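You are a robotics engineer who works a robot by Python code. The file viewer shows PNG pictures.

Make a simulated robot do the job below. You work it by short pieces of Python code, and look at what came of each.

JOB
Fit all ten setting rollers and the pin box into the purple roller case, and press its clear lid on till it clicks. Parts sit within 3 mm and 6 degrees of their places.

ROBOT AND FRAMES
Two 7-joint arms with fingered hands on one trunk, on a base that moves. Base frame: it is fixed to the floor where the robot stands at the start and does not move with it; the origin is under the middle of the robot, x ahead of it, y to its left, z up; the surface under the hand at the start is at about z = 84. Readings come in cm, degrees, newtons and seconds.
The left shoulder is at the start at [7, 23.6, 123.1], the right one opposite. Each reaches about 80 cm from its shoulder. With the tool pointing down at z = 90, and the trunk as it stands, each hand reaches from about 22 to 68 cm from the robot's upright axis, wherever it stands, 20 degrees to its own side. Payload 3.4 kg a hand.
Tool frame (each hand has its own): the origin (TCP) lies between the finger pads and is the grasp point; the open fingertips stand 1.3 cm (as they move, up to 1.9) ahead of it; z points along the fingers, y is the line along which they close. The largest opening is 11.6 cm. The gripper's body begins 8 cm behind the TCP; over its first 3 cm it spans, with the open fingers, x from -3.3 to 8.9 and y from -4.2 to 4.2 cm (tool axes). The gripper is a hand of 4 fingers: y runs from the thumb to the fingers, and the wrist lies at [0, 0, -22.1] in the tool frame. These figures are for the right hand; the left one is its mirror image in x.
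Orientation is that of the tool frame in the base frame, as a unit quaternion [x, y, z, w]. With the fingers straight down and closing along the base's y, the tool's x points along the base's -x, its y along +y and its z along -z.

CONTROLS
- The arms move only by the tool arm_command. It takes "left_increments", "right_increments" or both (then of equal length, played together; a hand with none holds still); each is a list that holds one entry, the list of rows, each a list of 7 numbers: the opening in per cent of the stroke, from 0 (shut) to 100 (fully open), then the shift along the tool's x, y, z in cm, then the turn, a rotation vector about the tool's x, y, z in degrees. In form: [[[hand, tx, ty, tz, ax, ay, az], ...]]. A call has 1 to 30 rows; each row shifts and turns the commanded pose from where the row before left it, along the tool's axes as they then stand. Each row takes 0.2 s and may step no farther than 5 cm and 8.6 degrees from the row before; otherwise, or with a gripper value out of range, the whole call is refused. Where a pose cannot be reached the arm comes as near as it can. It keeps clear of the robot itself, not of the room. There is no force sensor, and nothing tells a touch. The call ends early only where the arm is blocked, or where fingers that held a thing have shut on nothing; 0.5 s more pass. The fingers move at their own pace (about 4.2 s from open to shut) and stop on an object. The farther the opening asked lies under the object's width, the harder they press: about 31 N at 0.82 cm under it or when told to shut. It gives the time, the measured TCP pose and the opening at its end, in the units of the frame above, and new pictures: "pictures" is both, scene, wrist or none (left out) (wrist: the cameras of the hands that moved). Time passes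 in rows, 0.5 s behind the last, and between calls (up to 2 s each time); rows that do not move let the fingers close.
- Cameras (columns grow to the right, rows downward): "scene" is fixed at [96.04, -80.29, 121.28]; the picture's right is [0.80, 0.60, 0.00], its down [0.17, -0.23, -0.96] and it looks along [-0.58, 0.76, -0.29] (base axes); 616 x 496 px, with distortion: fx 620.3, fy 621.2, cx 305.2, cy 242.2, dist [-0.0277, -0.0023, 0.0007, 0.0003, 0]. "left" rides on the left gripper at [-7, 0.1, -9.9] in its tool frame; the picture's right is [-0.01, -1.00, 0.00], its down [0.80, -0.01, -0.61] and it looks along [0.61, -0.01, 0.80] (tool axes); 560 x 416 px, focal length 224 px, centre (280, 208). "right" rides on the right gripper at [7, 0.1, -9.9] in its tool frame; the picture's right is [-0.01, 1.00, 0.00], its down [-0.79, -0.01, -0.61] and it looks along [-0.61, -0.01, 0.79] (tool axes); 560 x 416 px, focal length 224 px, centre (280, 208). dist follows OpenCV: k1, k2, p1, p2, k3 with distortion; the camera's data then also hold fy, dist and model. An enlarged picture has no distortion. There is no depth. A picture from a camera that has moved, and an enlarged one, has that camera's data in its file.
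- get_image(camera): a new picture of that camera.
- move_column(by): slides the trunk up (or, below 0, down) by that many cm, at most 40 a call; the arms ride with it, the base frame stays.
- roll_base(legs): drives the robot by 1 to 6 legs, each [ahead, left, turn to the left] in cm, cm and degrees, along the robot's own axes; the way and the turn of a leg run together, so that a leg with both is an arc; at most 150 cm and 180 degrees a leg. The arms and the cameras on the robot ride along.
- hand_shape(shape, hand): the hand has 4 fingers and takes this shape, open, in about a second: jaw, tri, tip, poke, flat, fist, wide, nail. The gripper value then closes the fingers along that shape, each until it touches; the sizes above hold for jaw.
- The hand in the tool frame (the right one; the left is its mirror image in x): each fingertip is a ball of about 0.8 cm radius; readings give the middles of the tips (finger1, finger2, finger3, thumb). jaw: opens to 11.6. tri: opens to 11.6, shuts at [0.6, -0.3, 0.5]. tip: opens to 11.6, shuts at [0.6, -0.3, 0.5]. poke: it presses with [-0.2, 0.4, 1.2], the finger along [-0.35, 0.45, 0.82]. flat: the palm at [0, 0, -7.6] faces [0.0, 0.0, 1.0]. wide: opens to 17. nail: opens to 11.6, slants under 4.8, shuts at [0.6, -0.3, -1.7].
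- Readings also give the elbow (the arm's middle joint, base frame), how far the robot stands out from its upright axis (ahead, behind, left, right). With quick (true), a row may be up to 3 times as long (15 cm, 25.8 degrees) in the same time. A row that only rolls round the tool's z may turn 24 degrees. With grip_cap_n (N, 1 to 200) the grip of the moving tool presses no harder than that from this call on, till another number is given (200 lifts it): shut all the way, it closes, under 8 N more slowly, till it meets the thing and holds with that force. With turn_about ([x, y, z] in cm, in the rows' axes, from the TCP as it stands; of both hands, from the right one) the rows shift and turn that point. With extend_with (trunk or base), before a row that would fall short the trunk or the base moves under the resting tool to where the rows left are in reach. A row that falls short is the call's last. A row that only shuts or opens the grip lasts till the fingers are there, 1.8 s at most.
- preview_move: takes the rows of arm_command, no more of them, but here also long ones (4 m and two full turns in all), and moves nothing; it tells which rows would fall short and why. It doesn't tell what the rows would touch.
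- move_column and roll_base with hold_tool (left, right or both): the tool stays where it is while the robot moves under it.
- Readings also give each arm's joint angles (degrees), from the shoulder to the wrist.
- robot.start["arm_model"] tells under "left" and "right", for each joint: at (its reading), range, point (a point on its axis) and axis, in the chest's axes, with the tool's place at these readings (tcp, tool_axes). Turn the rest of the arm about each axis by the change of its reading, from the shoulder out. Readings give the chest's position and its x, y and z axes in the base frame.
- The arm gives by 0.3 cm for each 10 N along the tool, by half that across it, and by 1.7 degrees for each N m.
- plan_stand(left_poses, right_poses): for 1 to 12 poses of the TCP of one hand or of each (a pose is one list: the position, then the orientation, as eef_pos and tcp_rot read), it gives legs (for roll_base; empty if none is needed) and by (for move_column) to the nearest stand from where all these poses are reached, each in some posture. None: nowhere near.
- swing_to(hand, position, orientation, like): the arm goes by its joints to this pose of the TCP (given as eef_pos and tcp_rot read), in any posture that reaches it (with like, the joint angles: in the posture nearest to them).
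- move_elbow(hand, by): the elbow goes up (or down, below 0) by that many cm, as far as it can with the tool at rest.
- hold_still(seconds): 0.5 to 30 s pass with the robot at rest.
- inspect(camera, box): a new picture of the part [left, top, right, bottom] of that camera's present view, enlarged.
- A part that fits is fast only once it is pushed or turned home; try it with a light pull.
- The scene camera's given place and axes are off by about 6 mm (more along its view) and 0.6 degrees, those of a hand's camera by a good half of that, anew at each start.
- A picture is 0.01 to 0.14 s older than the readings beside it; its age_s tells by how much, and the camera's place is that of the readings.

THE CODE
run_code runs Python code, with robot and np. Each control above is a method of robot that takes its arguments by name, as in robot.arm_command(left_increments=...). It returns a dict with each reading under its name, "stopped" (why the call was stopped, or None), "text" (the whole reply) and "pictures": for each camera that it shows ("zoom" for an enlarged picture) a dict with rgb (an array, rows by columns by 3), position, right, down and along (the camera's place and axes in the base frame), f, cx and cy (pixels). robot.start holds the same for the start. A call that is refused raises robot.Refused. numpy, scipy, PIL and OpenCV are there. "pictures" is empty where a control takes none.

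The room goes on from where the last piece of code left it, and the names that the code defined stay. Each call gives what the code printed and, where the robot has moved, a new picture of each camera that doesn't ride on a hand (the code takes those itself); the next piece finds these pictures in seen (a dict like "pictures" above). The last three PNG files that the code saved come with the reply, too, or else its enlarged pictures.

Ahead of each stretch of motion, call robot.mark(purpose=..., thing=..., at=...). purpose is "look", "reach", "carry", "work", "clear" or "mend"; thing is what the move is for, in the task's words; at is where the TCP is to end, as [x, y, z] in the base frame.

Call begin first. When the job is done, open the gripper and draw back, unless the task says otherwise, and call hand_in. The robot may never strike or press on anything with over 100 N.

Request:
begin()

```text
The code runs in /workdir/runs/start0.
time: 0.0
left_eef_pos: [51.12, 4.73, 116.54]
left_tcp_rot: [0.0, 1.0, 0.001, -0.001]
left_width: 11.58
left_shape: jaw
left_fingertips: [[-1.89, 6.7, 0.51], [1.85, 6.62, 0.47], [1.93, -6.61, 0.53], [-1.92, -6.67, 0.46]]
left_joint angles: [109.4, 15.9, -89.6, 71.7, -73.9, 101.1, -32.6]
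left_elbow: [32.39, 28.45, 131.96]
right_eef_pos: [38.51, -28.59, 109.19]
right_tcp_rot: [0.0, 1.0, -0.001, -0.001]
right_width: 11.59
right_shape: jaw
right_fingertips: [[1.9, 6.62, 0.52], [-1.86, 6.57, 0.5], [-1.92, -6.6, 0.48], [1.85, -6.61, 0.52]]
right_joint angles: [-14.1, 126.0, 19.4, 123.0, -58.9, 73.4, 129.1]
right_elbow: [13.54, -44.97, 138.65]
trunk travel left (down, up): [-73.7, 20.3]
robot x, y, heading: [0.0, -0.14, -0.3]
stands out: [60.7, 26.3, 34.6, 53.1]
chest position: [0.26, -0.17, 122.97]
chest axes: [[1.0, 0.0, -0.0027], [0.0, 1.0, 0.001], [0.0027, -0.001, 1.0]]
at 0 s; pictures: scene
```

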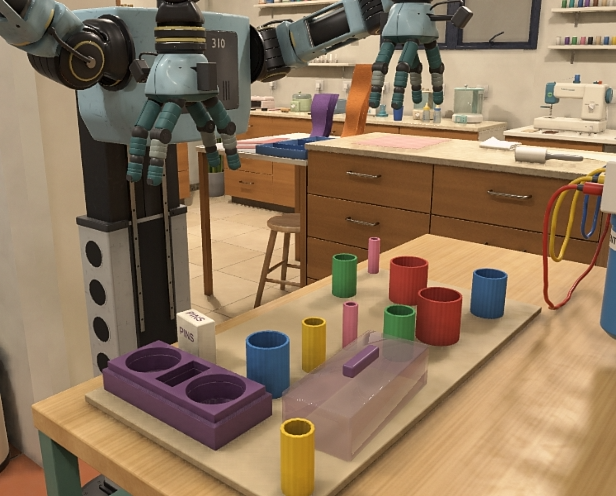

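```python
import cv2, PIL.Image as I, json
print(robot.start.keys())
print(robot.start['arm_model'])
def save(p,name,s=1):
    im=I.fromarray(np.asarray(p['rgb'],dtype=np.uint8))
    if s!=1: im=im.resize((int(im.width*s),int(im.height*s)),I.LANCZOS)
    im.save(name)
L0=robot.get_image(camera='left')['pictures']['left']; R0=robot.get_image(camera='right')['pictures']['right']
S0=robot.get_image(camera='scene')['pictures']['scene']
save(L0,'l.png',2);save(R0,'r.png',2);save(S0,'s.png',2)
for p in (L0,R0,S0): print({k:v for k,v in p.items() if k!='rgb'})
```

```text
dict_keys(['stopped', 'text', 'time', 'left_eef_pos', 'left_tcp_rot', 'left_width', 'left_shape', 'left_fingertips', 'left_joint angles', 'left_elbow', 'right_eef_pos', 'right_tcp_rot', 'right_width', 'right_shape', 'right_fingertips', 'right_joint angles', 'right_elbow', 'trunk travel left (down, up)', 'robot x, y, heading', 'stands out', 'chest position', 'chest axes', 'pictures', 'arm_model'])
{'left': {'at': [109.44, 15.9, -89.57, 71.68, -73.92, 101.13, -32.57], 'range': [[-66.0, 170.0], [-23.0, 147.0], [-147.0, 147.0], [2.0, 144.0], [-164.0, 164.0], [-115.0, 115.0], [-172.0, 172.0]], 'point': [[6.67, 17.04, 0.01], [6.67, 23.73, 0.0], [14.11, 25.98, 2.65], [32.19, 28.47, 9.1], [39.54, 22.05, 11.79], [50.43, 4.99, 15.84], [50.45, 4.99, 10.34]], 'axis': [[0.0, -1.0, 0.001], [-0.3353, 0.0009, 0.9421], [-0.9061, -0.2742, -0.3222], [0.3372, -0.0081, -0.9414], [-0.5274, 0.8267, -0.1961], [0.8427, 0.5383, 0.0031], [-0.0042, 0.0009, 1.0]], 'slides': [False, False, False, False, False, False, False], 'tcp': [50.52, 4.97, -6.3], 'tool_axes': [[-1.0, 0.0, -0.0042], [0.0, 1.0, -0.0009], [0.0042, -0.0009, -1.0]]}, 'right': {'at': [-14.07, 126.0, 19.4, 122.98, -58.94, 73.4, 129.06], 'range': [[-66.0, 170.0], [-23.0, 147.0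], [-147.0, 147.0], [2.0, 144.0], [-164.0, 164.0], [-115.0, 115.0], [-172.0, 172.0]], 'point': [[6.67, -16.8, 0.04], [6.67, -23.49, 0.05], [7.83, -30.12, 4.74], [13.35, -45.04, 15.77], [22.46, -40.82, 14.45], [37.84, -28.35, 8.62], [37.86, -28.36, 3.12]], 'axis': [[0.0, -1.0, 0.001], [-0.9706, 0.0002, 0.2406], [0.1414, -0.8084, 0.5713], [-0.1389, 0.5552, 0.82], [0.7452, 0.6039, -0.2827], [-0.6304, 0.7763, -0.0032], [0.0044, -0.0006, -1.0]], 'slides': [False, False, False, False, False, False, False], 'tcp': [37.94, -28.36, -13.52], 'tool_axes': [[-1.0, -0.0003, -0.0044], [-0.0003, 1.0, -0.0006], [0.0044, -0.0006, -1.0]]}}
{'position': array([ 58.14,   4.72, 126.48]), 'right': array([ 0.0088, -1.    , -0.0018]), 'down': array([-0.7955, -0.008 ,  0.6059]), 'along': array([-0.606 , -0.0039, -0.7955]), 'f': 224.0, 'cx': 280.0, 'cy': 208.0, 'age_s': 0.093}
{'position': array([ 31.54, -28.61, 119.23]), 'right': array([0.0092, 1.    , 0.0013]), 'down': array([ 0.7946, -0.0082,  0.607 ]), 'along': array([ 0.607 , -0.0045, -0.7946]), 'f': 224.0, 'cx': 280.0, 'cy': 208.0, 'age_s': 0.08}
{'position': array([ 96.04, -80.29, 121.28]), 'right': array([0.7971, 0.6038, 0.    ]), 'down': array([ 0.175 , -0.231 , -0.9571]), 'along': array([-0.5779,  0.7629, -0.2898]), 'f': 620.3, 'cx': 305.2, 'cy': 242.2, 'fy': 621.2, 'dist': array([-0.0277, -0.0023,  0.0007,  0.0003,  0.    ]), 'model': 'radial', 'age_s': 0.077}
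at 0 s; pictures: l.png, r.png, s.png
```

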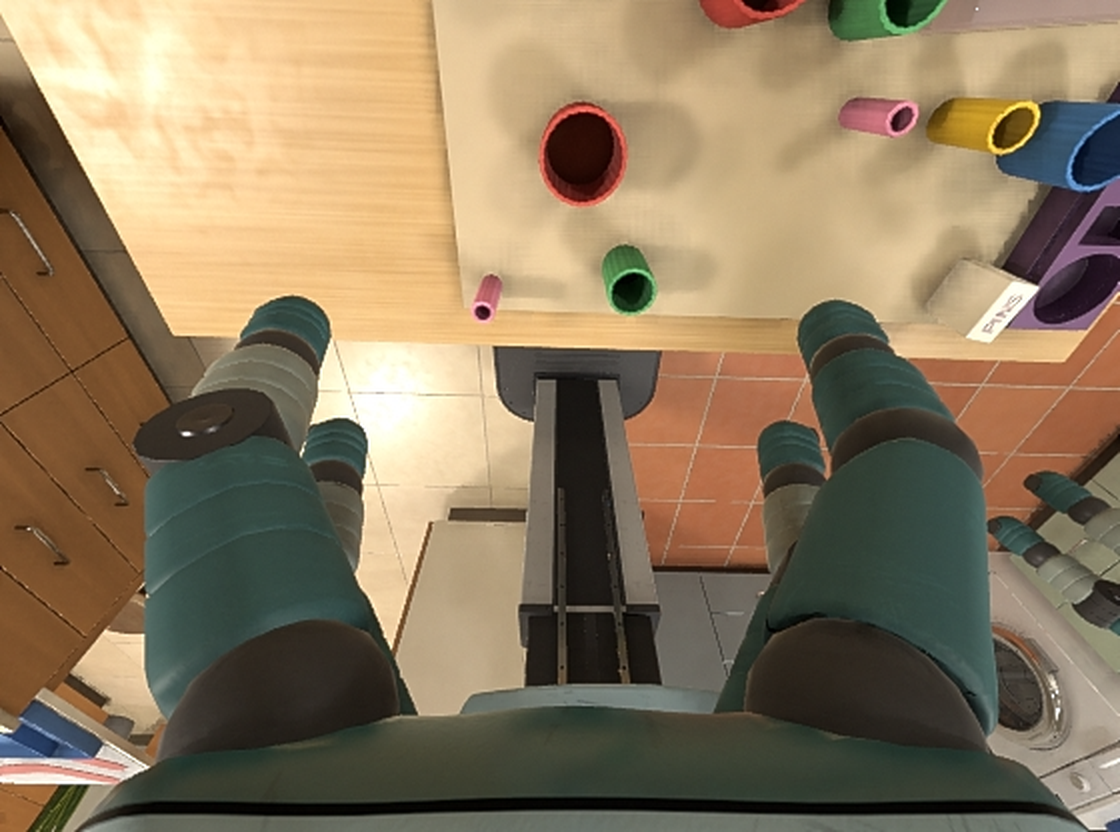

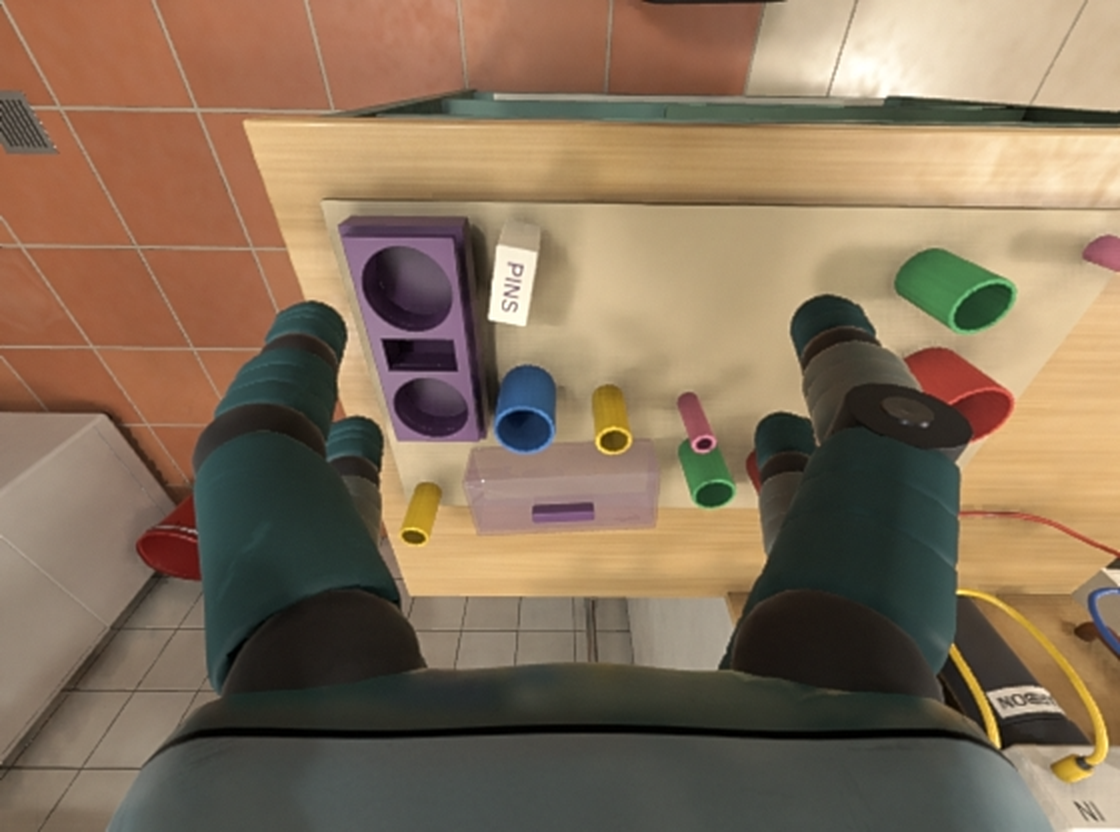

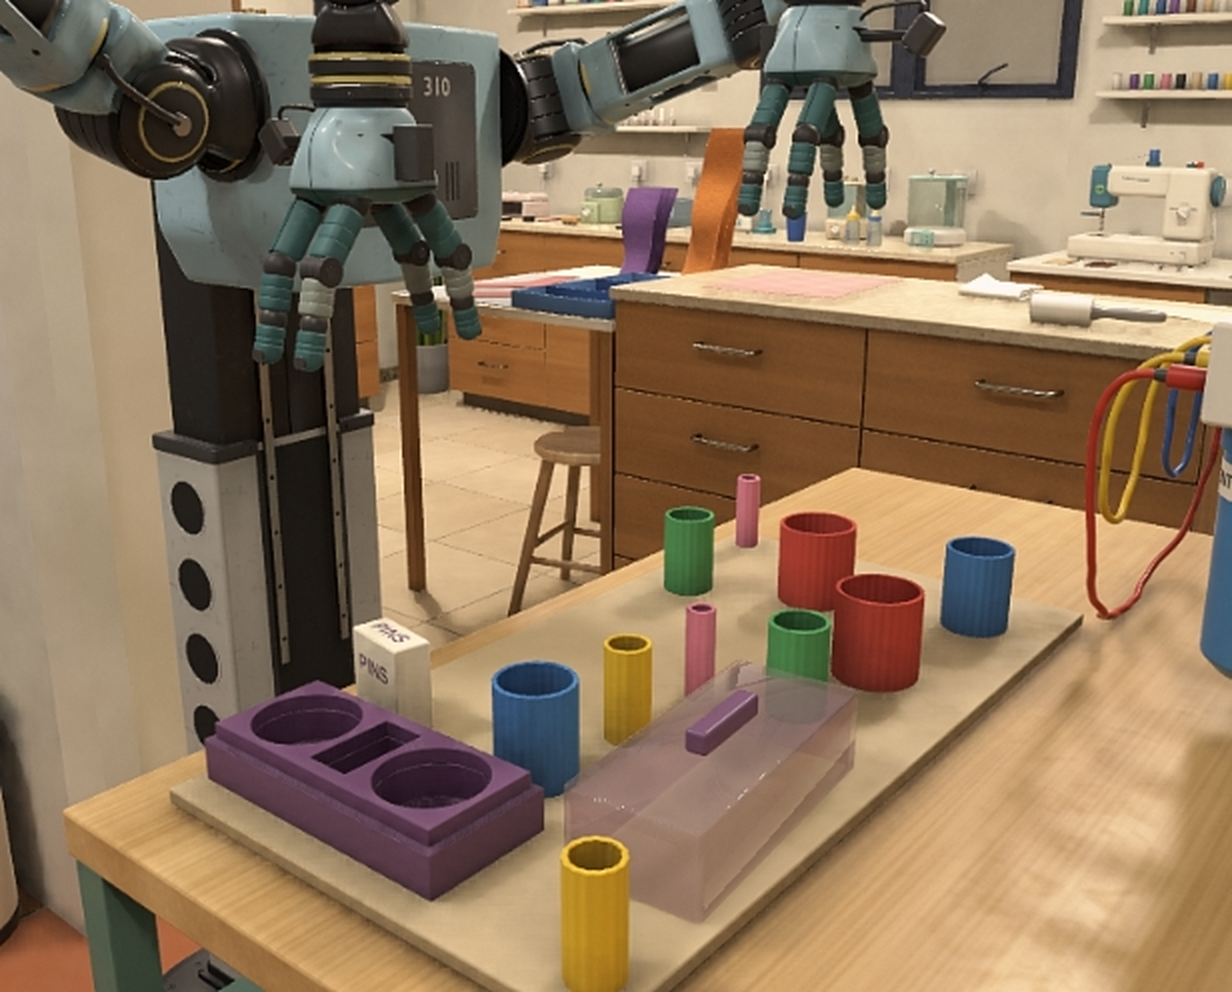

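```python
def zoom(cam,box,name=None):
    r=robot.inspect(camera=cam,box=list(box)); p=r['pictures']['zoom']
    if name: save(p,name)
    return p
Z1=zoom('scene',[90,300,290,460],'z1.png'); Z2=zoom('scene',[260,320,460,496],'z2.png'); Z3=zoom('right',[160,95,300,235],'z3.png')
for p in (Z1,Z2,Z3): print(p['rgb'].shape,{k:v for k,v in p.items() if k!='rgb'})
```

```text
(500, 616, 3) {'position': array([ 96.04, -80.29, 121.28]), 'right': array([0.7971, 0.6038, 0.    ]), 'down': array([ 0.175 , -0.231 , -0.9571]), 'along': array([-0.5779,  0.7629, -0.2898]), 'f': 1896.8, 'cx': 662.5, 'cy': -172.6, 'age_s': 0.077}
(500, 616, 3) {'position': array([ 96.04, -80.29, 121.28]), 'right': array([0.7971, 0.6038, 0.    ]), 'down': array([ 0.175 , -0.231 , -0.9571]), 'along': array([-0.5779,  0.7629, -0.2898]), 'f': 1753.0, 'cx': 152.1, 'cy': -219.7, 'age_s': 0.077}
(416, 560, 3) {'position': array([ 31.54, -28.61, 119.23]), 'right': array([0.0092, 1.    , 0.0013]), 'down': array([ 0.7946, -0.0082,  0.607 ]), 'along': array([ 0.607 , -0.0045, -0.7946]), 'f': 665.6, 'cx': 428.6, 'cy': 335.8, 'age_s': 0.08}
at 0 s; pictures: z1.png, z2.png, z3.png
```

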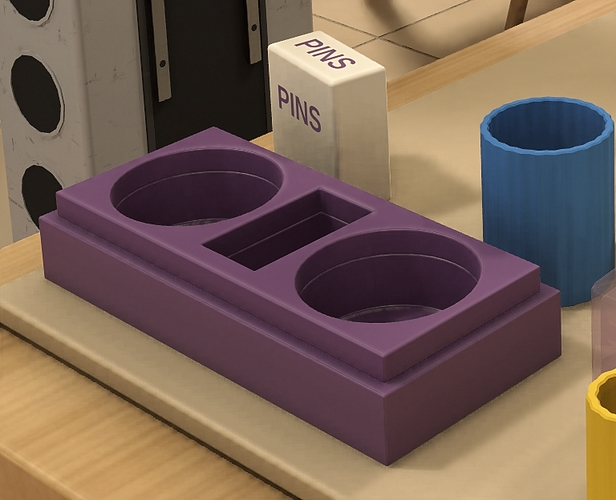

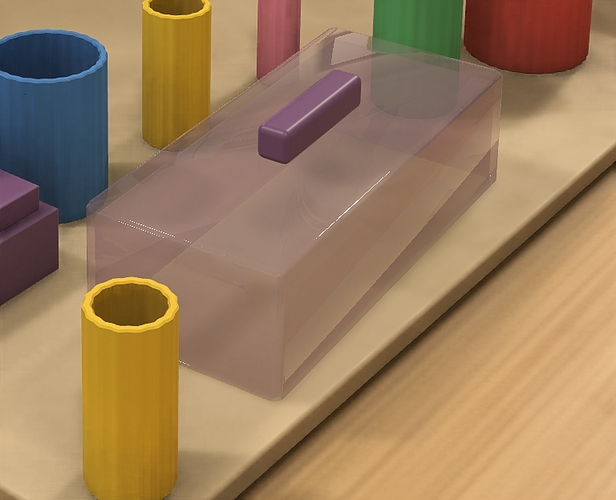

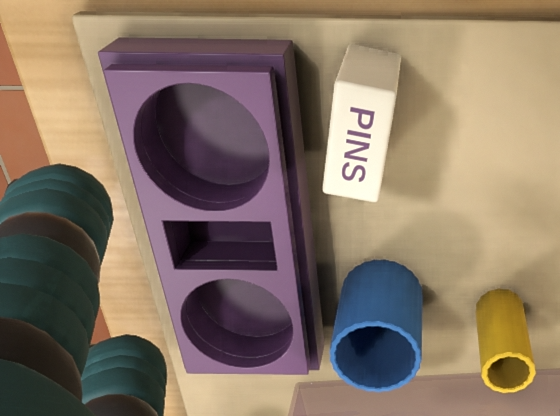

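```python
from scipy.spatial.transform import Rotation as Rot
from scipy.optimize import least_squares
def mosaic(cam,box,s=4):
    W,H=(616,496) if cam=='scene' else (560,416)
    f0,cx0,cy0=(620.3,305.2,242.2) if cam=='scene' else (224.,280.,208.)
    tw,th=W/s*0.92,H/s*0.92
    l,t,r,b=box
    nx=int(np.ceil((r-l)/tw)); ny=int(np.ceil((b-t)/th))
    out=np.zeros((int((b-t)*s),int((r-l)*s),3),np.float32); wt=np.zeros(out.shape[:2],np.float32)
    F=f0*s; CX=(cx0-l)*s; CY=(cy0-t)*s
    for i in range(nx):
        for j in range(ny):
            cxx=l+(i+.5)*(r-l)/nx; cyy=t+(j+.5)*(b-t)/ny
            x0=int(np.clip(round(cxx-W/s/2),0,W-int(W/s))); y0=int(np.clip(round(cyy-H/s/2),0,H-int(H/s)))
            p=zoom(cam,[x0,y0,x0+int(W/s),y0+int(H/s)])
            k=F/p['f']
            M=np.array([[k,0,CX-k*p['cx']+0.5*k-0.5],[0,k,CY-k*p['cy']+0.5*k-0.5]])
            im=np.asarray(p['rgb'],np.float32); h,w=im.shape[:2]
            m=np.minimum.outer(np.minimum(np.arange(h),np.arange(h)[::-1]),np.minimum(np.arange(w),np.arange(w)[::-1])).astype(np.float32)+.01
            a=cv2.warpAffine(im,M,out.shape[1::-1],flags=cv2.INTER_CUBIC,borderMode=cv2.BORDER_REPLICATE); mm=cv2.warpAffine(m,M,out.shape[1::-1])
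            out+=a*mm[...,None]; wt+=mm
    out/=np.maximum(wt,1e-6)[...,None]
    q={k:np.array(p[k]) for k in ('position','right','down','along')}
    q.update(rgb=np.clip(out,0,255).astype(np.uint8),f=F,cx=CX,cy=CY,cam=cam)
    return q
MS=mosaic('scene',[70,220,560,496],4); save(MS,'ms.png')
MR=mosaic('right',[150,90,560,290],4); save(MR,'mr.png')
ML=mosaic('left',[210,0,560,190],4); save(ML,'ml.png')
```

```text
at 0 s; pictures: ms.png, mr.png, ml.png
```

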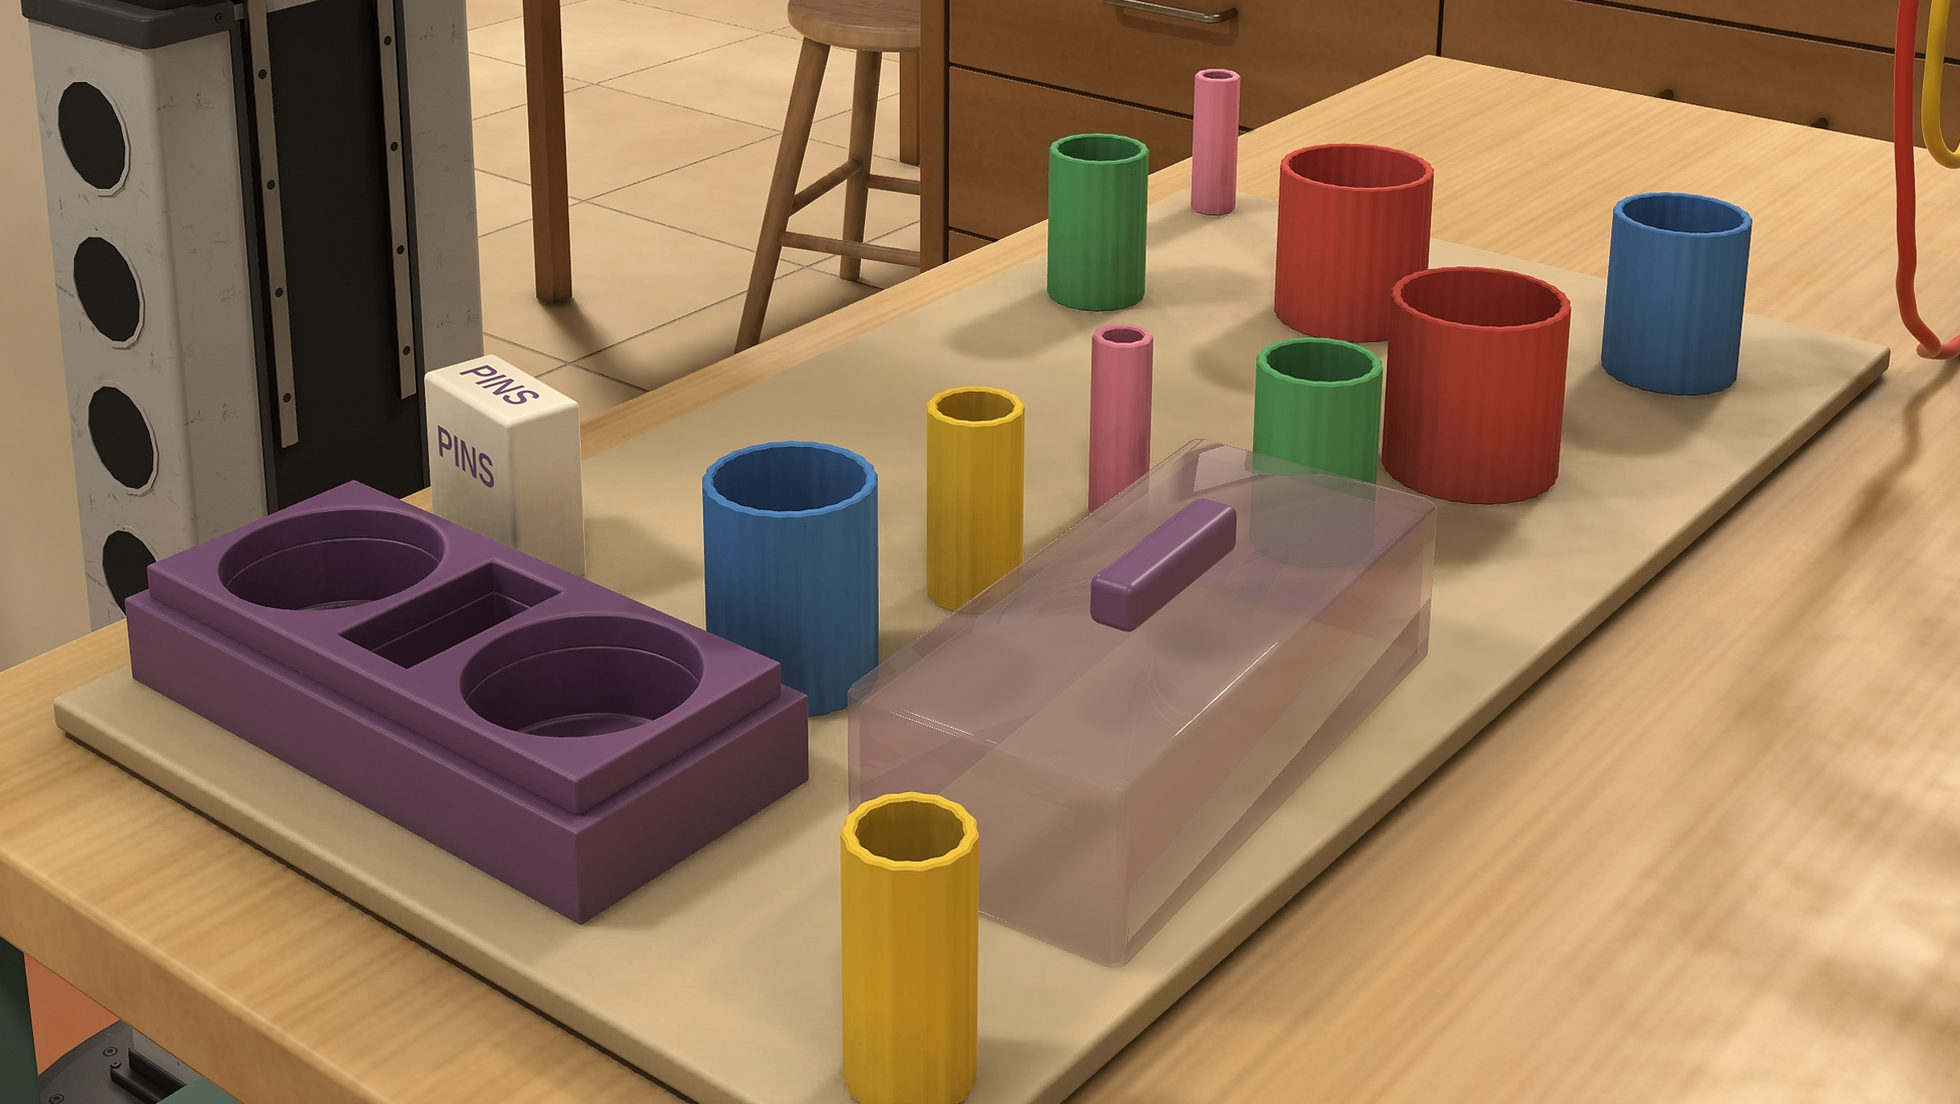

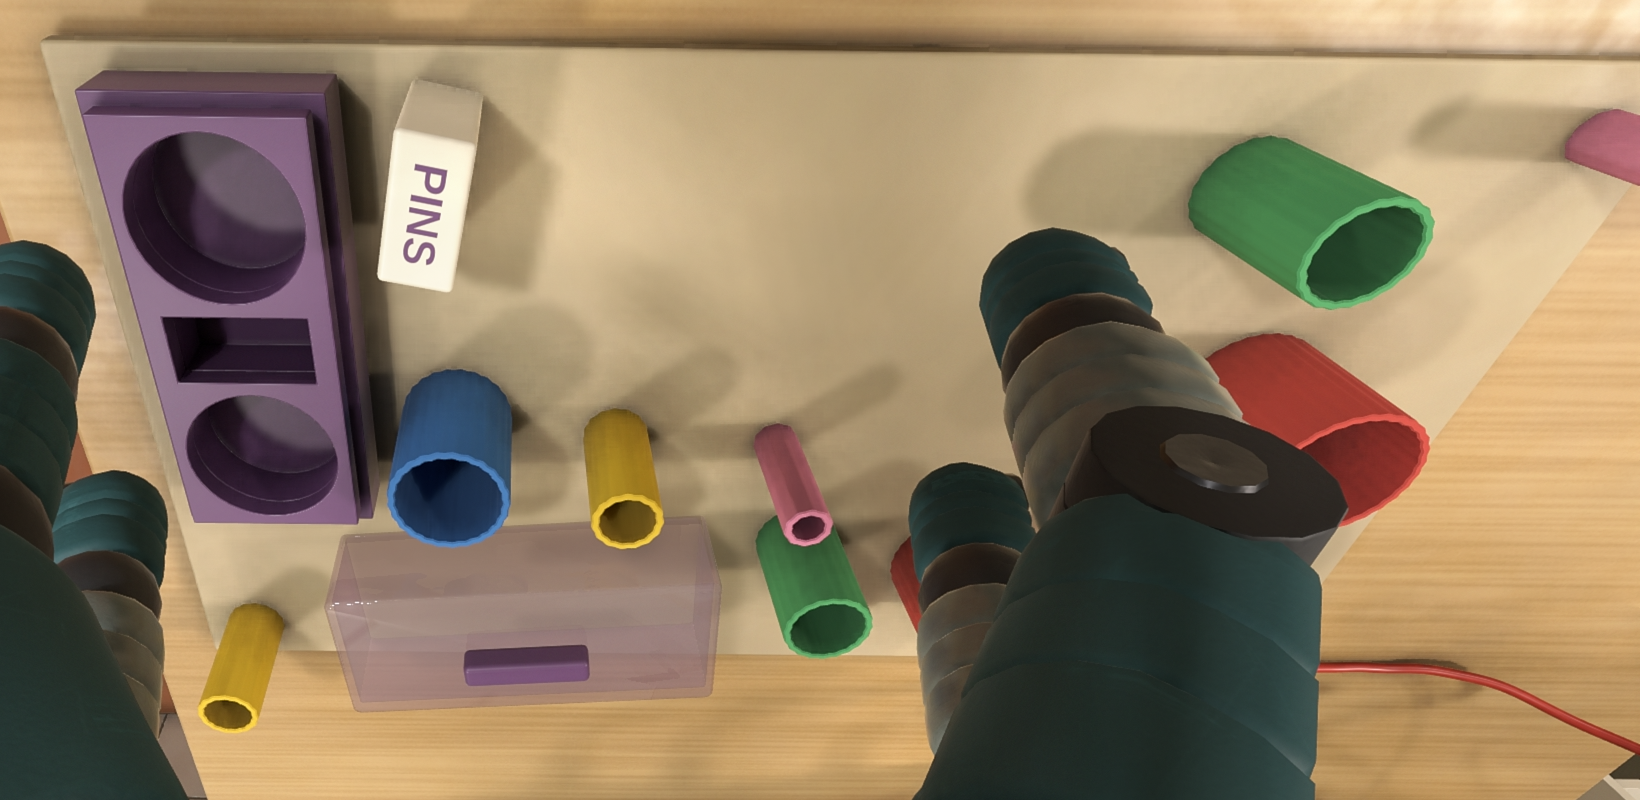

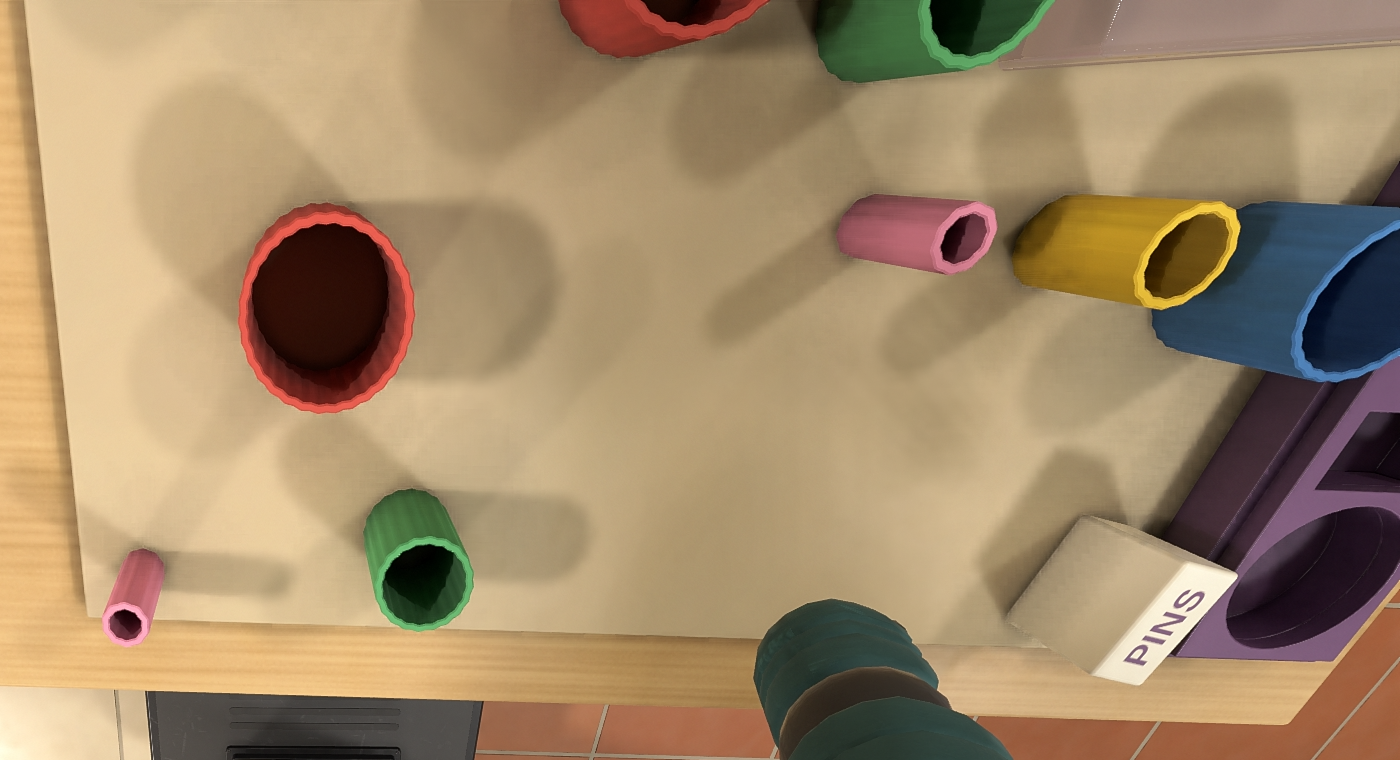

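```python
def Rm(p): 
    M=np.stack([p['right'],p['down'],p['along']],1); U,_,V=np.linalg.svd(M); return U@V
def ray(p,u,v):
    d=Rm(p)@np.array([(u-p['cx'])/p['f'],(v-p['cy'])/p['f'],1.]); return np.array(p['position'],float),d/np.linalg.norm(d)
def proj(p,X):
    c=(np.atleast_2d(X)-p['position'])@Rm(p); return np.stack([p['f']*c[:,0]/c[:,2]+p['cx'],p['f']*c[:,1]/c[:,2]+p['cy']],1)
def onz(p,u,v,z):
    o,d=ray(p,u,v); return o+d*(z-o[2])/d[2]
def tri(obs):
    A=np.zeros((3,3));b=np.zeros(3);rs=[]
    for p,(u,v) in obs:
        o,d=ray(p,u,v);M=np.eye(3)-np.outer(d,d);A+=M;b+=M@o;rs.append((M,o))
    X=np.linalg.solve(A,b); return X,[round(float(np.linalg.norm(M@(X-o))),2) for M,o in rs]
pts={'greenA':[(MS,(1098,148)),(MR,(1365,251)),(ML,(427,583))],
'pinkA':[(MS,(1217,75)),(ML,(127,624))],'redA':[(MS,(1357,166)),(ML,(326,307))],
'greenB':[(MS,(1319,360)),(MR,(827,627))],'pinkB':[(MS,(1122,336)),(MR,(807,527)),(ML,(964,237))],
'yellowB':[(MS,(975,406)),(MR,(627,521)),(ML,(1187,255))],'blueB':[(MS,(790,479)),(MR,(449,499))],'yellowA':[(MS,(909,830)),(MR,(229,713))],
'c1':[(MS,(352,481)),(MR,(307,118))],'c2':[(MS,(148,567)),(MR,(85,114)),(ML,(1334,661))],'c3':[(MS,(576,781)),(MR,(194,522))],'c4':[(MS,(780,661)),(MR,(358,523))],
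'mat':[(MS,(56,700)),(MR,(42,40))],'pin1':[(MS,(425,373)),(MR,(396,127)),(ML,(1139,686))],'pin2':[(MS,(491,354)),(MR,(476,143)),(ML,(1092,675))],'pin3':[(MS,(579,404)),(MR,(451,292)),(ML,(1187,561))],'pin4':[(MS,(511,424)),(MR,(377,279)),(ML,(1238,574))],
'lidh1':[(MS,(1130,594)),(MR,(465,686))],'lidh2':[(MS,(1236,508)),(MR,(588,680))]}
np.set_printoptions(precision=2,suppress=True,linewidth=160)
for k,o in pts.items(): print(k,*tri(o))
```

```text
greenA [44.02 -1.12 90.76] [0.55, 0.64, 0.3]
pinkA [41.81 11.37 89.95] [0.18, 0.18]
redA [53.58  3.05 90.21] [0.18, 0.18]
greenB [ 61.97 -15.07  90.7 ] [0.43, 0.43]
pinkB [ 55.99 -17.45  90.93] [0.47, 0.58, 0.36]
yellowB [ 55.6  -24.93  91.01] [0.43, 0.56, 0.42]
blueB [ 54.44 -31.92  90.68] [0.32, 0.32]
yellowA [ 67.85 -43.67  90.9 ] [0.35, 0.35]
c1 [ 40.22 -36.01  87.9 ] [0.21, 0.21]
c2 [ 40.03 -43.49  88.42] [0.34, 0.39, 0.58]
c3 [ 57.76 -43.83  88.2 ] [0.26, 0.26]
c4 [ 57.87 -36.41  88.15] [0.31, 0.31]
mat [ 38.53 -45.78  84.34] [0.05, 0.05]
pin1 [ 39.84 -32.88  90.71] [0.41, 0.4, 0.55]
pin2 [ 40.34 -30.5   90.71] [0.44, 0.47, 0.56]
pin3 [ 45.4  -31.57  90.69] [0.4, 0.47, 0.51]
pin4 [ 44.91 -33.99  90.72] [0.35, 0.38, 0.49]
lidh1 [ 65.81 -31.83  90.86] [0.42, 0.42]
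lidh2 [ 65.4  -25.9   90.85] [0.44, 0.44]
at 0 s; pictures: none, as the robot has not moved
```

```python
A=mosaic('right',[150,0,560,80],4); save(A,'a.png')
B=mosaic('scene',[0,380,260,496],4); save(B,'b.png')
C=mosaic('left',[230,160,350,230],6); save(C,'c.png')
for k,uv in dict(redB=(1481,296),blueA=(1682,214)).items(): print(k,onz(MS,*uv,90.6))
q=[0,1,0,0]
P=[[67.9,-43.7,90]+q,[67.9,-43.7,99]+q,[66,4,90]+q,[66,4,99]+q,[41.8,11.4,90]+q,[44.5,-40,90]+q,[53.5,-40,99]+q,[42.6,-32,90]+q]
print(robot.plan_stand(right_poses=P)['text'])
print(onz(MS,1930,355,83.5), onz(MS,1888,350,84.3))
```

```text
redB [63.7  -7.67 90.6 ]
blueA [66.01  4.25 90.6 ]
legs: [[7.5, 0.0, 0.0], [0.0, 0.0, 30.0]]
by: 0.0
[72.81 13.93 83.5 ] [71.88 11.47 84.3 ]
at 0 s; pictures: scene, a.png, b.png, c.png
```

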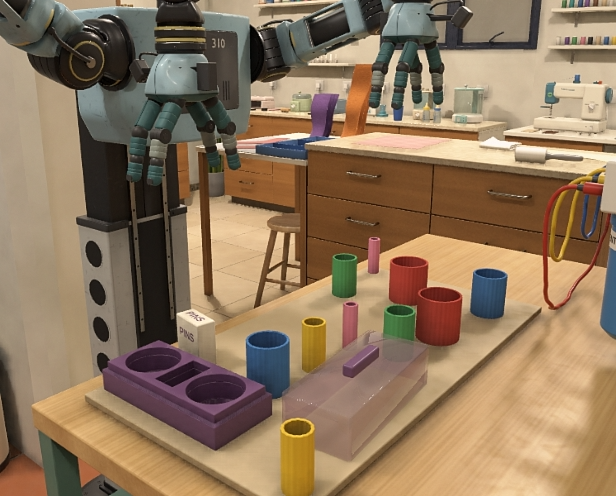

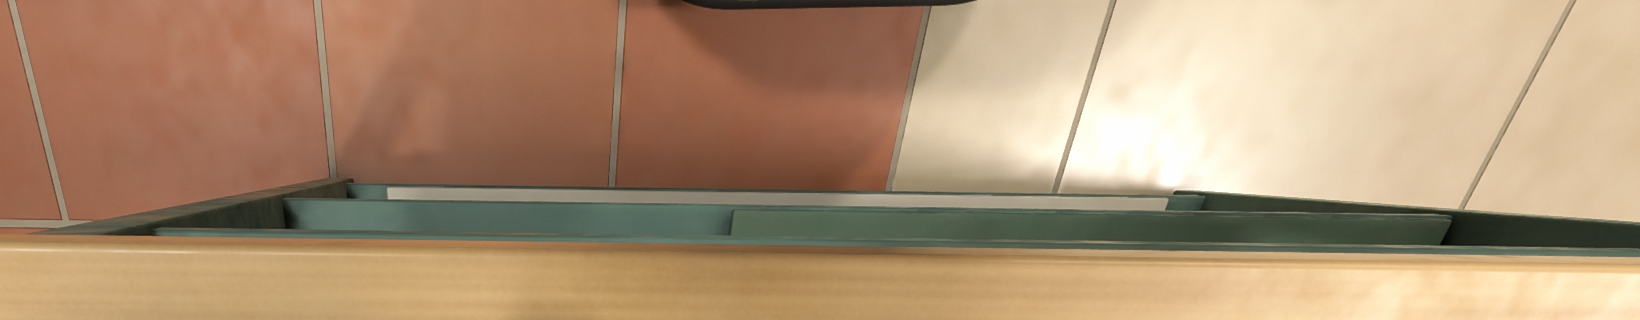

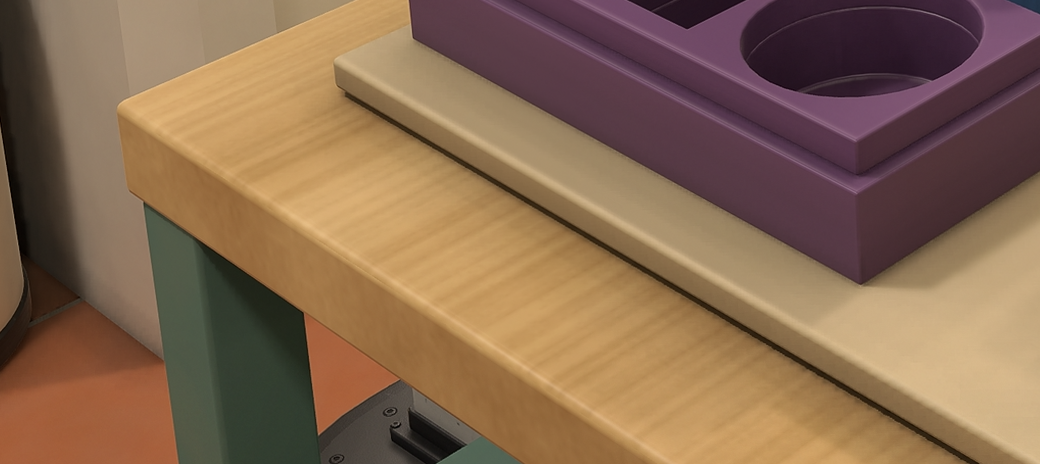

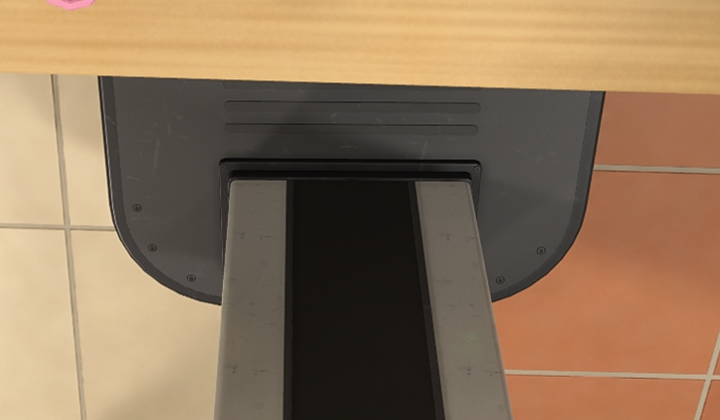

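```python
AM=robot.start['arm_model']['right']
def fk(q):
    R=np.eye(3);t=np.zeros(3);el=None
    for i in range(7):
        a=np.array(AM['axis'][i]);a=a/np.linalg.norm(a);p=np.array(AM['point'][i])
        if i==3: el=R@p+t
        Ri=Rot.from_rotvec(a*np.radians(q[i]-AM['at'][i])).as_matrix()
        t=R@(p-Ri@p)+t; R=R@Ri
    return R@np.array(AM['tcp'])+t, R@np.array(AM['tool_axes']).T, el
D0=np.diag([-1.,1,-1])
def Rz(d): return Rot.from_euler('z',d,degrees=True).as_matrix()
def down(yaw): return Rz(yaw)@D0
rng_=np.array(AM['range'])
def ik(p,R,q0):
    def f(q):
        a,b,_=fk(q); return np.r_[a-p,30*Rot.from_matrix(b@R.T).as_rotvec(),0.002*(q-q0)]
    s=least_squares(f,np.clip(q0,rng_[:,0]+4,rng_[:,1]-4),bounds=(rng_[:,0]+3,rng_[:,1]-3)); return s.x,np.linalg.norm(s.fun[:6])
for bx,by,th in [(3,-3,30),(5,-1,20)]:
    print(bx,by,th); q=np.array(AM['at'])
    for n,(x,y,z,yaw) in [('start',(38.5,-28.6,109,0)),('pin',(42.6,-32,90,-12)),('slot',(49,-40,90,90)),('pinkB',(56,-17.5,90,0)),('w2',(53.5,-40,90,0)),('yA',(67.9,-43.7,90,0)),('w2',(53.5,-40,97,0)),('pinkA',(41.8,11.4,90,30)),('w1',(44.5,-40,97,0)),('w1',(44.5,-40,90,0)),('blueA',(66,4.3,90,20)),('lid',(65.5,-29,90,94))]:
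        p=Rz(-th)@(np.array([x-bx,y-by,z-123.])); q,e=ik(p,down(yaw-th),q); print(n,np.round(q),round(e,2),Rz(th)@fk(q)[2]+[bx,by,123])
print(onz(A,800,8,20),onz(A,800,8,10),onz(A,345,180,0),onz(A,800,190,12),onz(A,1180,191,0),onz(A,680,0,20),onz(A,975,0,20))
```

```text
3 -3 30
start [ 60. 144. -54. 141. -59.  84. 122.] 2.75 [ 14.59 -44.15 134.8 ]
pin [ 49. 125. -89. 135. -98.  50. 146.] 0.0 [ 23.93 -45.82 131.89]
slot [ 55. 121. -91. 114. -86.  55.  21.] 0.0 [ 24.79 -46.39 129.51]
pinkB [ 65.  84. -83. 112. -99.  74. 149.] 0.0 [ 38.43 -40.78 121.03]
w2 [ 66. 113. -94. 104. -87.  62. 110.] 0.0 [ 27.21 -46.5  126.15]
yA [ 70.  83. -90.  54. -79.  72.  89.] 0.0 [ 38.9  -40.35 120.92]
w2 [ 70. 118. -85. 108. -85.  75. 109.] 0.0 [ 24.82 -46.9  126.86]
pinkA [  73.   32.  -90.  106. -107.   85.  165.] 0.0 [ 46.96 -18.44 115.68]
w1 [ 79. 137. -94. 126. -90.  76. 109.] 0.0 [ 15.66 -46.89 126.24]
w1 [  79.  131. -107.  122.  -97.   65.  111.] 0.0 [ 17.97 -47.3  125.27]
blueA [ 82.  34. -98.  61. -90.  76. 128.] 0.0 [ 47.75 -19.03 119.38]
lid [ 81.  84. -99.  83. -89.  72.  25.] 0.0 [ 38.9  -40.41 121.67]
5 -1 20
start [ 40. 144. -39. 141. -52.  71. 118.] 2.13 [ 14.15 -41.31 140.62]
pin [ 22. 118. -62. 134. -95.  46. 148.] 0.0 [ 25.46 -45.49 133.44]
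slot [ 29. 112. -65. 112. -82.  52.  22.] 0.0 [ 25.67 -46.44 130.65]
pinkB [  47.   70.  -61.  109. -106.   84.  146.] 0.0 [ 36.82 -40.85 116.2 ]
w2 [ 47. 102. -73. 102. -87.  63. 111.] 0.0 [ 27.11 -47.02 125.7 ]
yA [ 63.  70. -72.  49. -92.  78.  89.] 0.0 [ 38.26 -40.14 118.34]
w2 [ 63. 106. -76. 106. -86.  77. 110.] 0.0 [ 24.75 -47.6  125.86]
pinkA [  69.   21.  -87.  102. -110.   89.  161.] 0.0 [ 45.03 -18.89 113.55]
w1 [ 78. 124. -91. 125. -91.  78. 111.] 0.0 [ 15.8  -47.94 125.65]
w1 [  75.  119. -102.  121.  -97.   65.  113.] 0.0 [ 18.18 -48.19 125.18]
blueA [ 81.  20. -96.  54. -92.  78. 124.] 0.0 [ 46.29 -18.06 118.56]
lid [ 80.  71. -96.  79. -90.  74.  24.] 0.0 [ 38.53 -40.31 120.7 ]
[22.67 -5.47 20.  ] [21.78 -3.13 10.  ] [ 34.14 -47.3    0.  ] [35.08 -1.24 12.  ] [35.94 43.04  0.  ] [ 22.1  -15.34  20.  ] [22.32  8.73 20.  ]
at 0 s; pictures: none, as the robot has not moved
```

```python
VIEWS=[]
last=robot.start
def pose(r=None):
    r=r or last
    return np.array(r['right_eef_pos'],float),Rot.from_quat(r['right_tcp_rot']).as_matrix()
def wview(box=(0,0,560,330),s=4,name=None):
    v=mosaic('right',list(box),s); v['tp'],v['tR']=pose(); v['t']=last['time']
    if name: save(v,name)
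    return v
V0=wview((150,90,560,290),6)
MS6=mosaic('scene',[70,220,560,496],6)
robot.mark(purpose='reach',thing='pin box (stand from where all parts are in reach)',at=[50.6,-7.5,109.2])
last=robot.roll_base(legs=[[2.4,-2.7,30]])
print(last['text'])
V1=wview((0,0,560,330),4,'v1.png')
```

```text
time: 2.2
left_eef_pos: [45.26, 27.25, 116.55]
left_tcp_rot: [-0.253, 0.967, 0.001, 0.0]
left_width: 11.58
left_shape: jaw
left_fingertips: [[-1.89, 6.7, 0.51], [1.85, 6.62, 0.47], [1.93, -6.61, 0.53], [-1.92, -6.67, 0.46]]
left_joint angles: [109.4, 15.8, -89.6, 71.5, -73.9, 101.2, -32.7]
left_elbow: [17.54, 38.56, 131.94]
right_eef_pos: [50.58, -8.01, 109.38]
right_tcp_rot: [-0.253, 0.967, 0.0, 0.0]
right_width: 11.59
right_shape: jaw
right_fingertips: [[1.9, 6.62, 0.52], [-1.86, 6.57, 0.5], [-1.92, -6.6, 0.48], [1.85, -6.61, 0.52]]
right_joint angles: [-14.2, 126.0, 19.4, 122.9, -58.9, 73.4, 129.0]
right_elbow: [37.27, -34.74, 138.78]
trunk travel left (down, up): [-73.7, 20.3]
robot x, y, heading: [3.01, -1.85, 29.3]
stands out: [60.8, 26.3, 34.6, 53.1]
chest position: [3.21, -1.9, 123.11]
chest axes: [[0.8724, 0.4888, -0.0029], [-0.4888, 0.8724, 0.001], [0.003, 0.0006, 1.0]]
at 2 s; pictures: scene
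```

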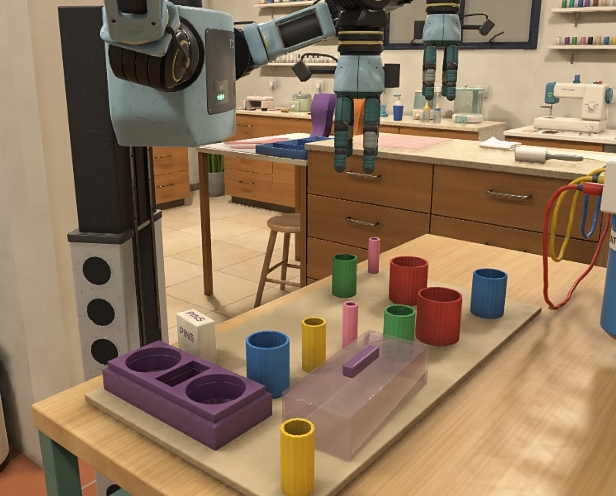

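View /workdir/runs/start0/v1.png

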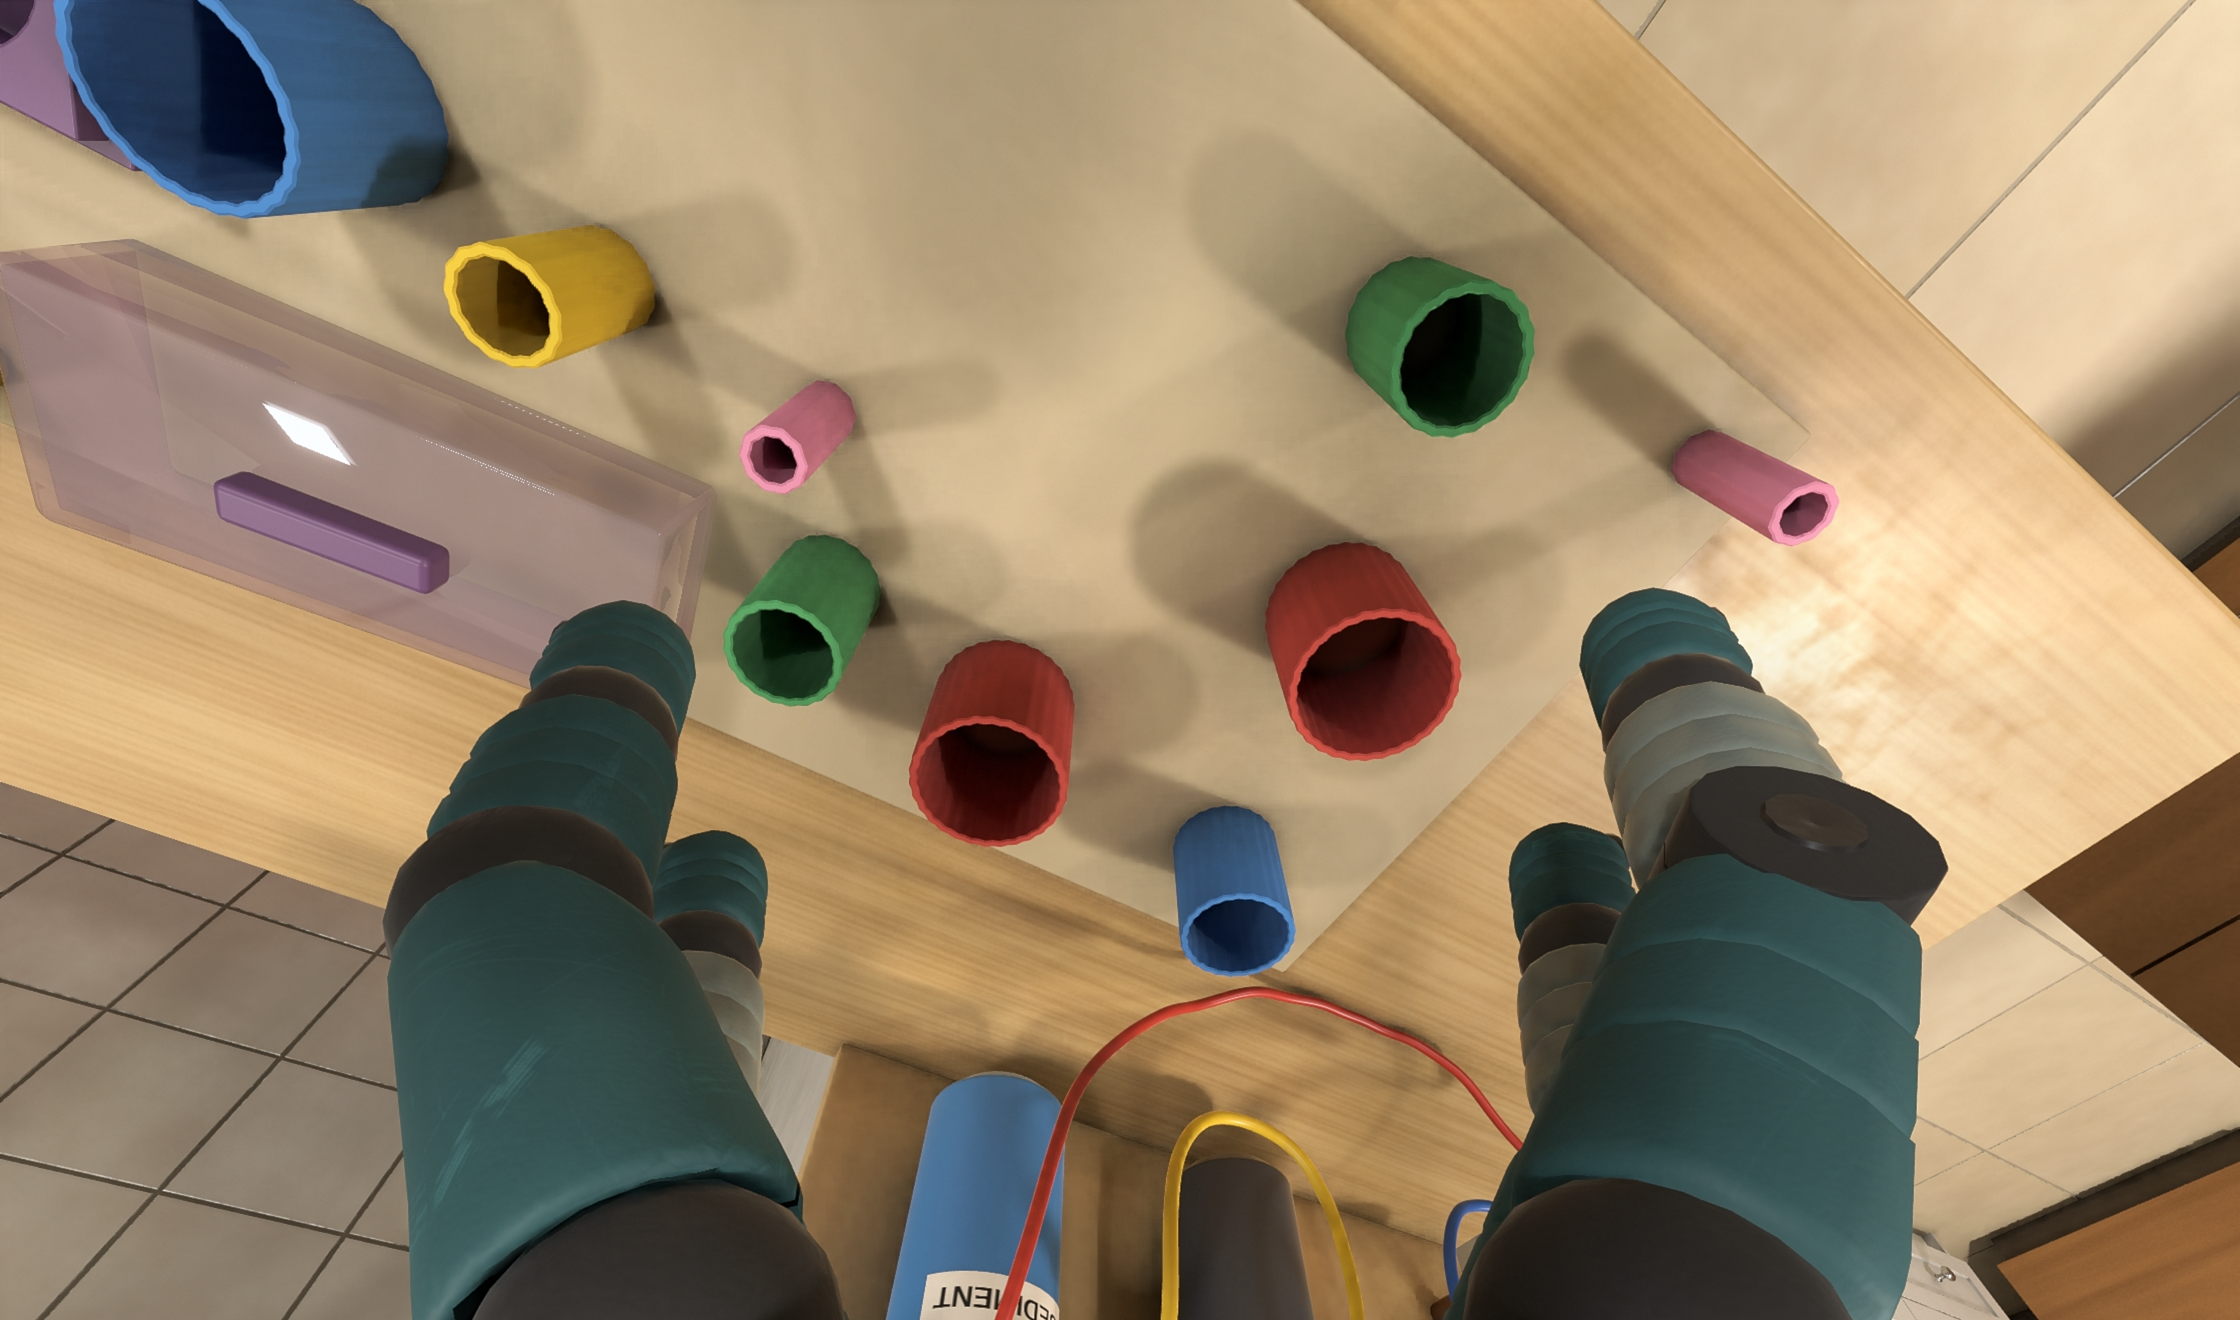

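```python
H1=mosaic('scene',[280,30,480,190],5); save(H1,'h1.png')
for v in (V0,V1):
    print(v['tp'],(v['position']-v['tp'])@v['tR']); 
    with np.printoptions(precision=4): print(v['tR'].T@Rm(v))
```

```text
[ 38.51 -28.59 109.19] [  6.99  -0.04 -10.03]
[[-0.0092 -0.7934 -0.6086]
 [ 1.     -0.0094 -0.0029]
 [-0.0034 -0.6086  0.7935]]
[ 50.58  -8.01 109.38] [ 6.94 -0.08 -9.74]
[[-0.0112 -0.7956 -0.6057]
 [ 0.9999 -0.0096 -0.0059]
 [-0.0011 -0.6057  0.7957]]
at 2 s; pictures: h1.png
```

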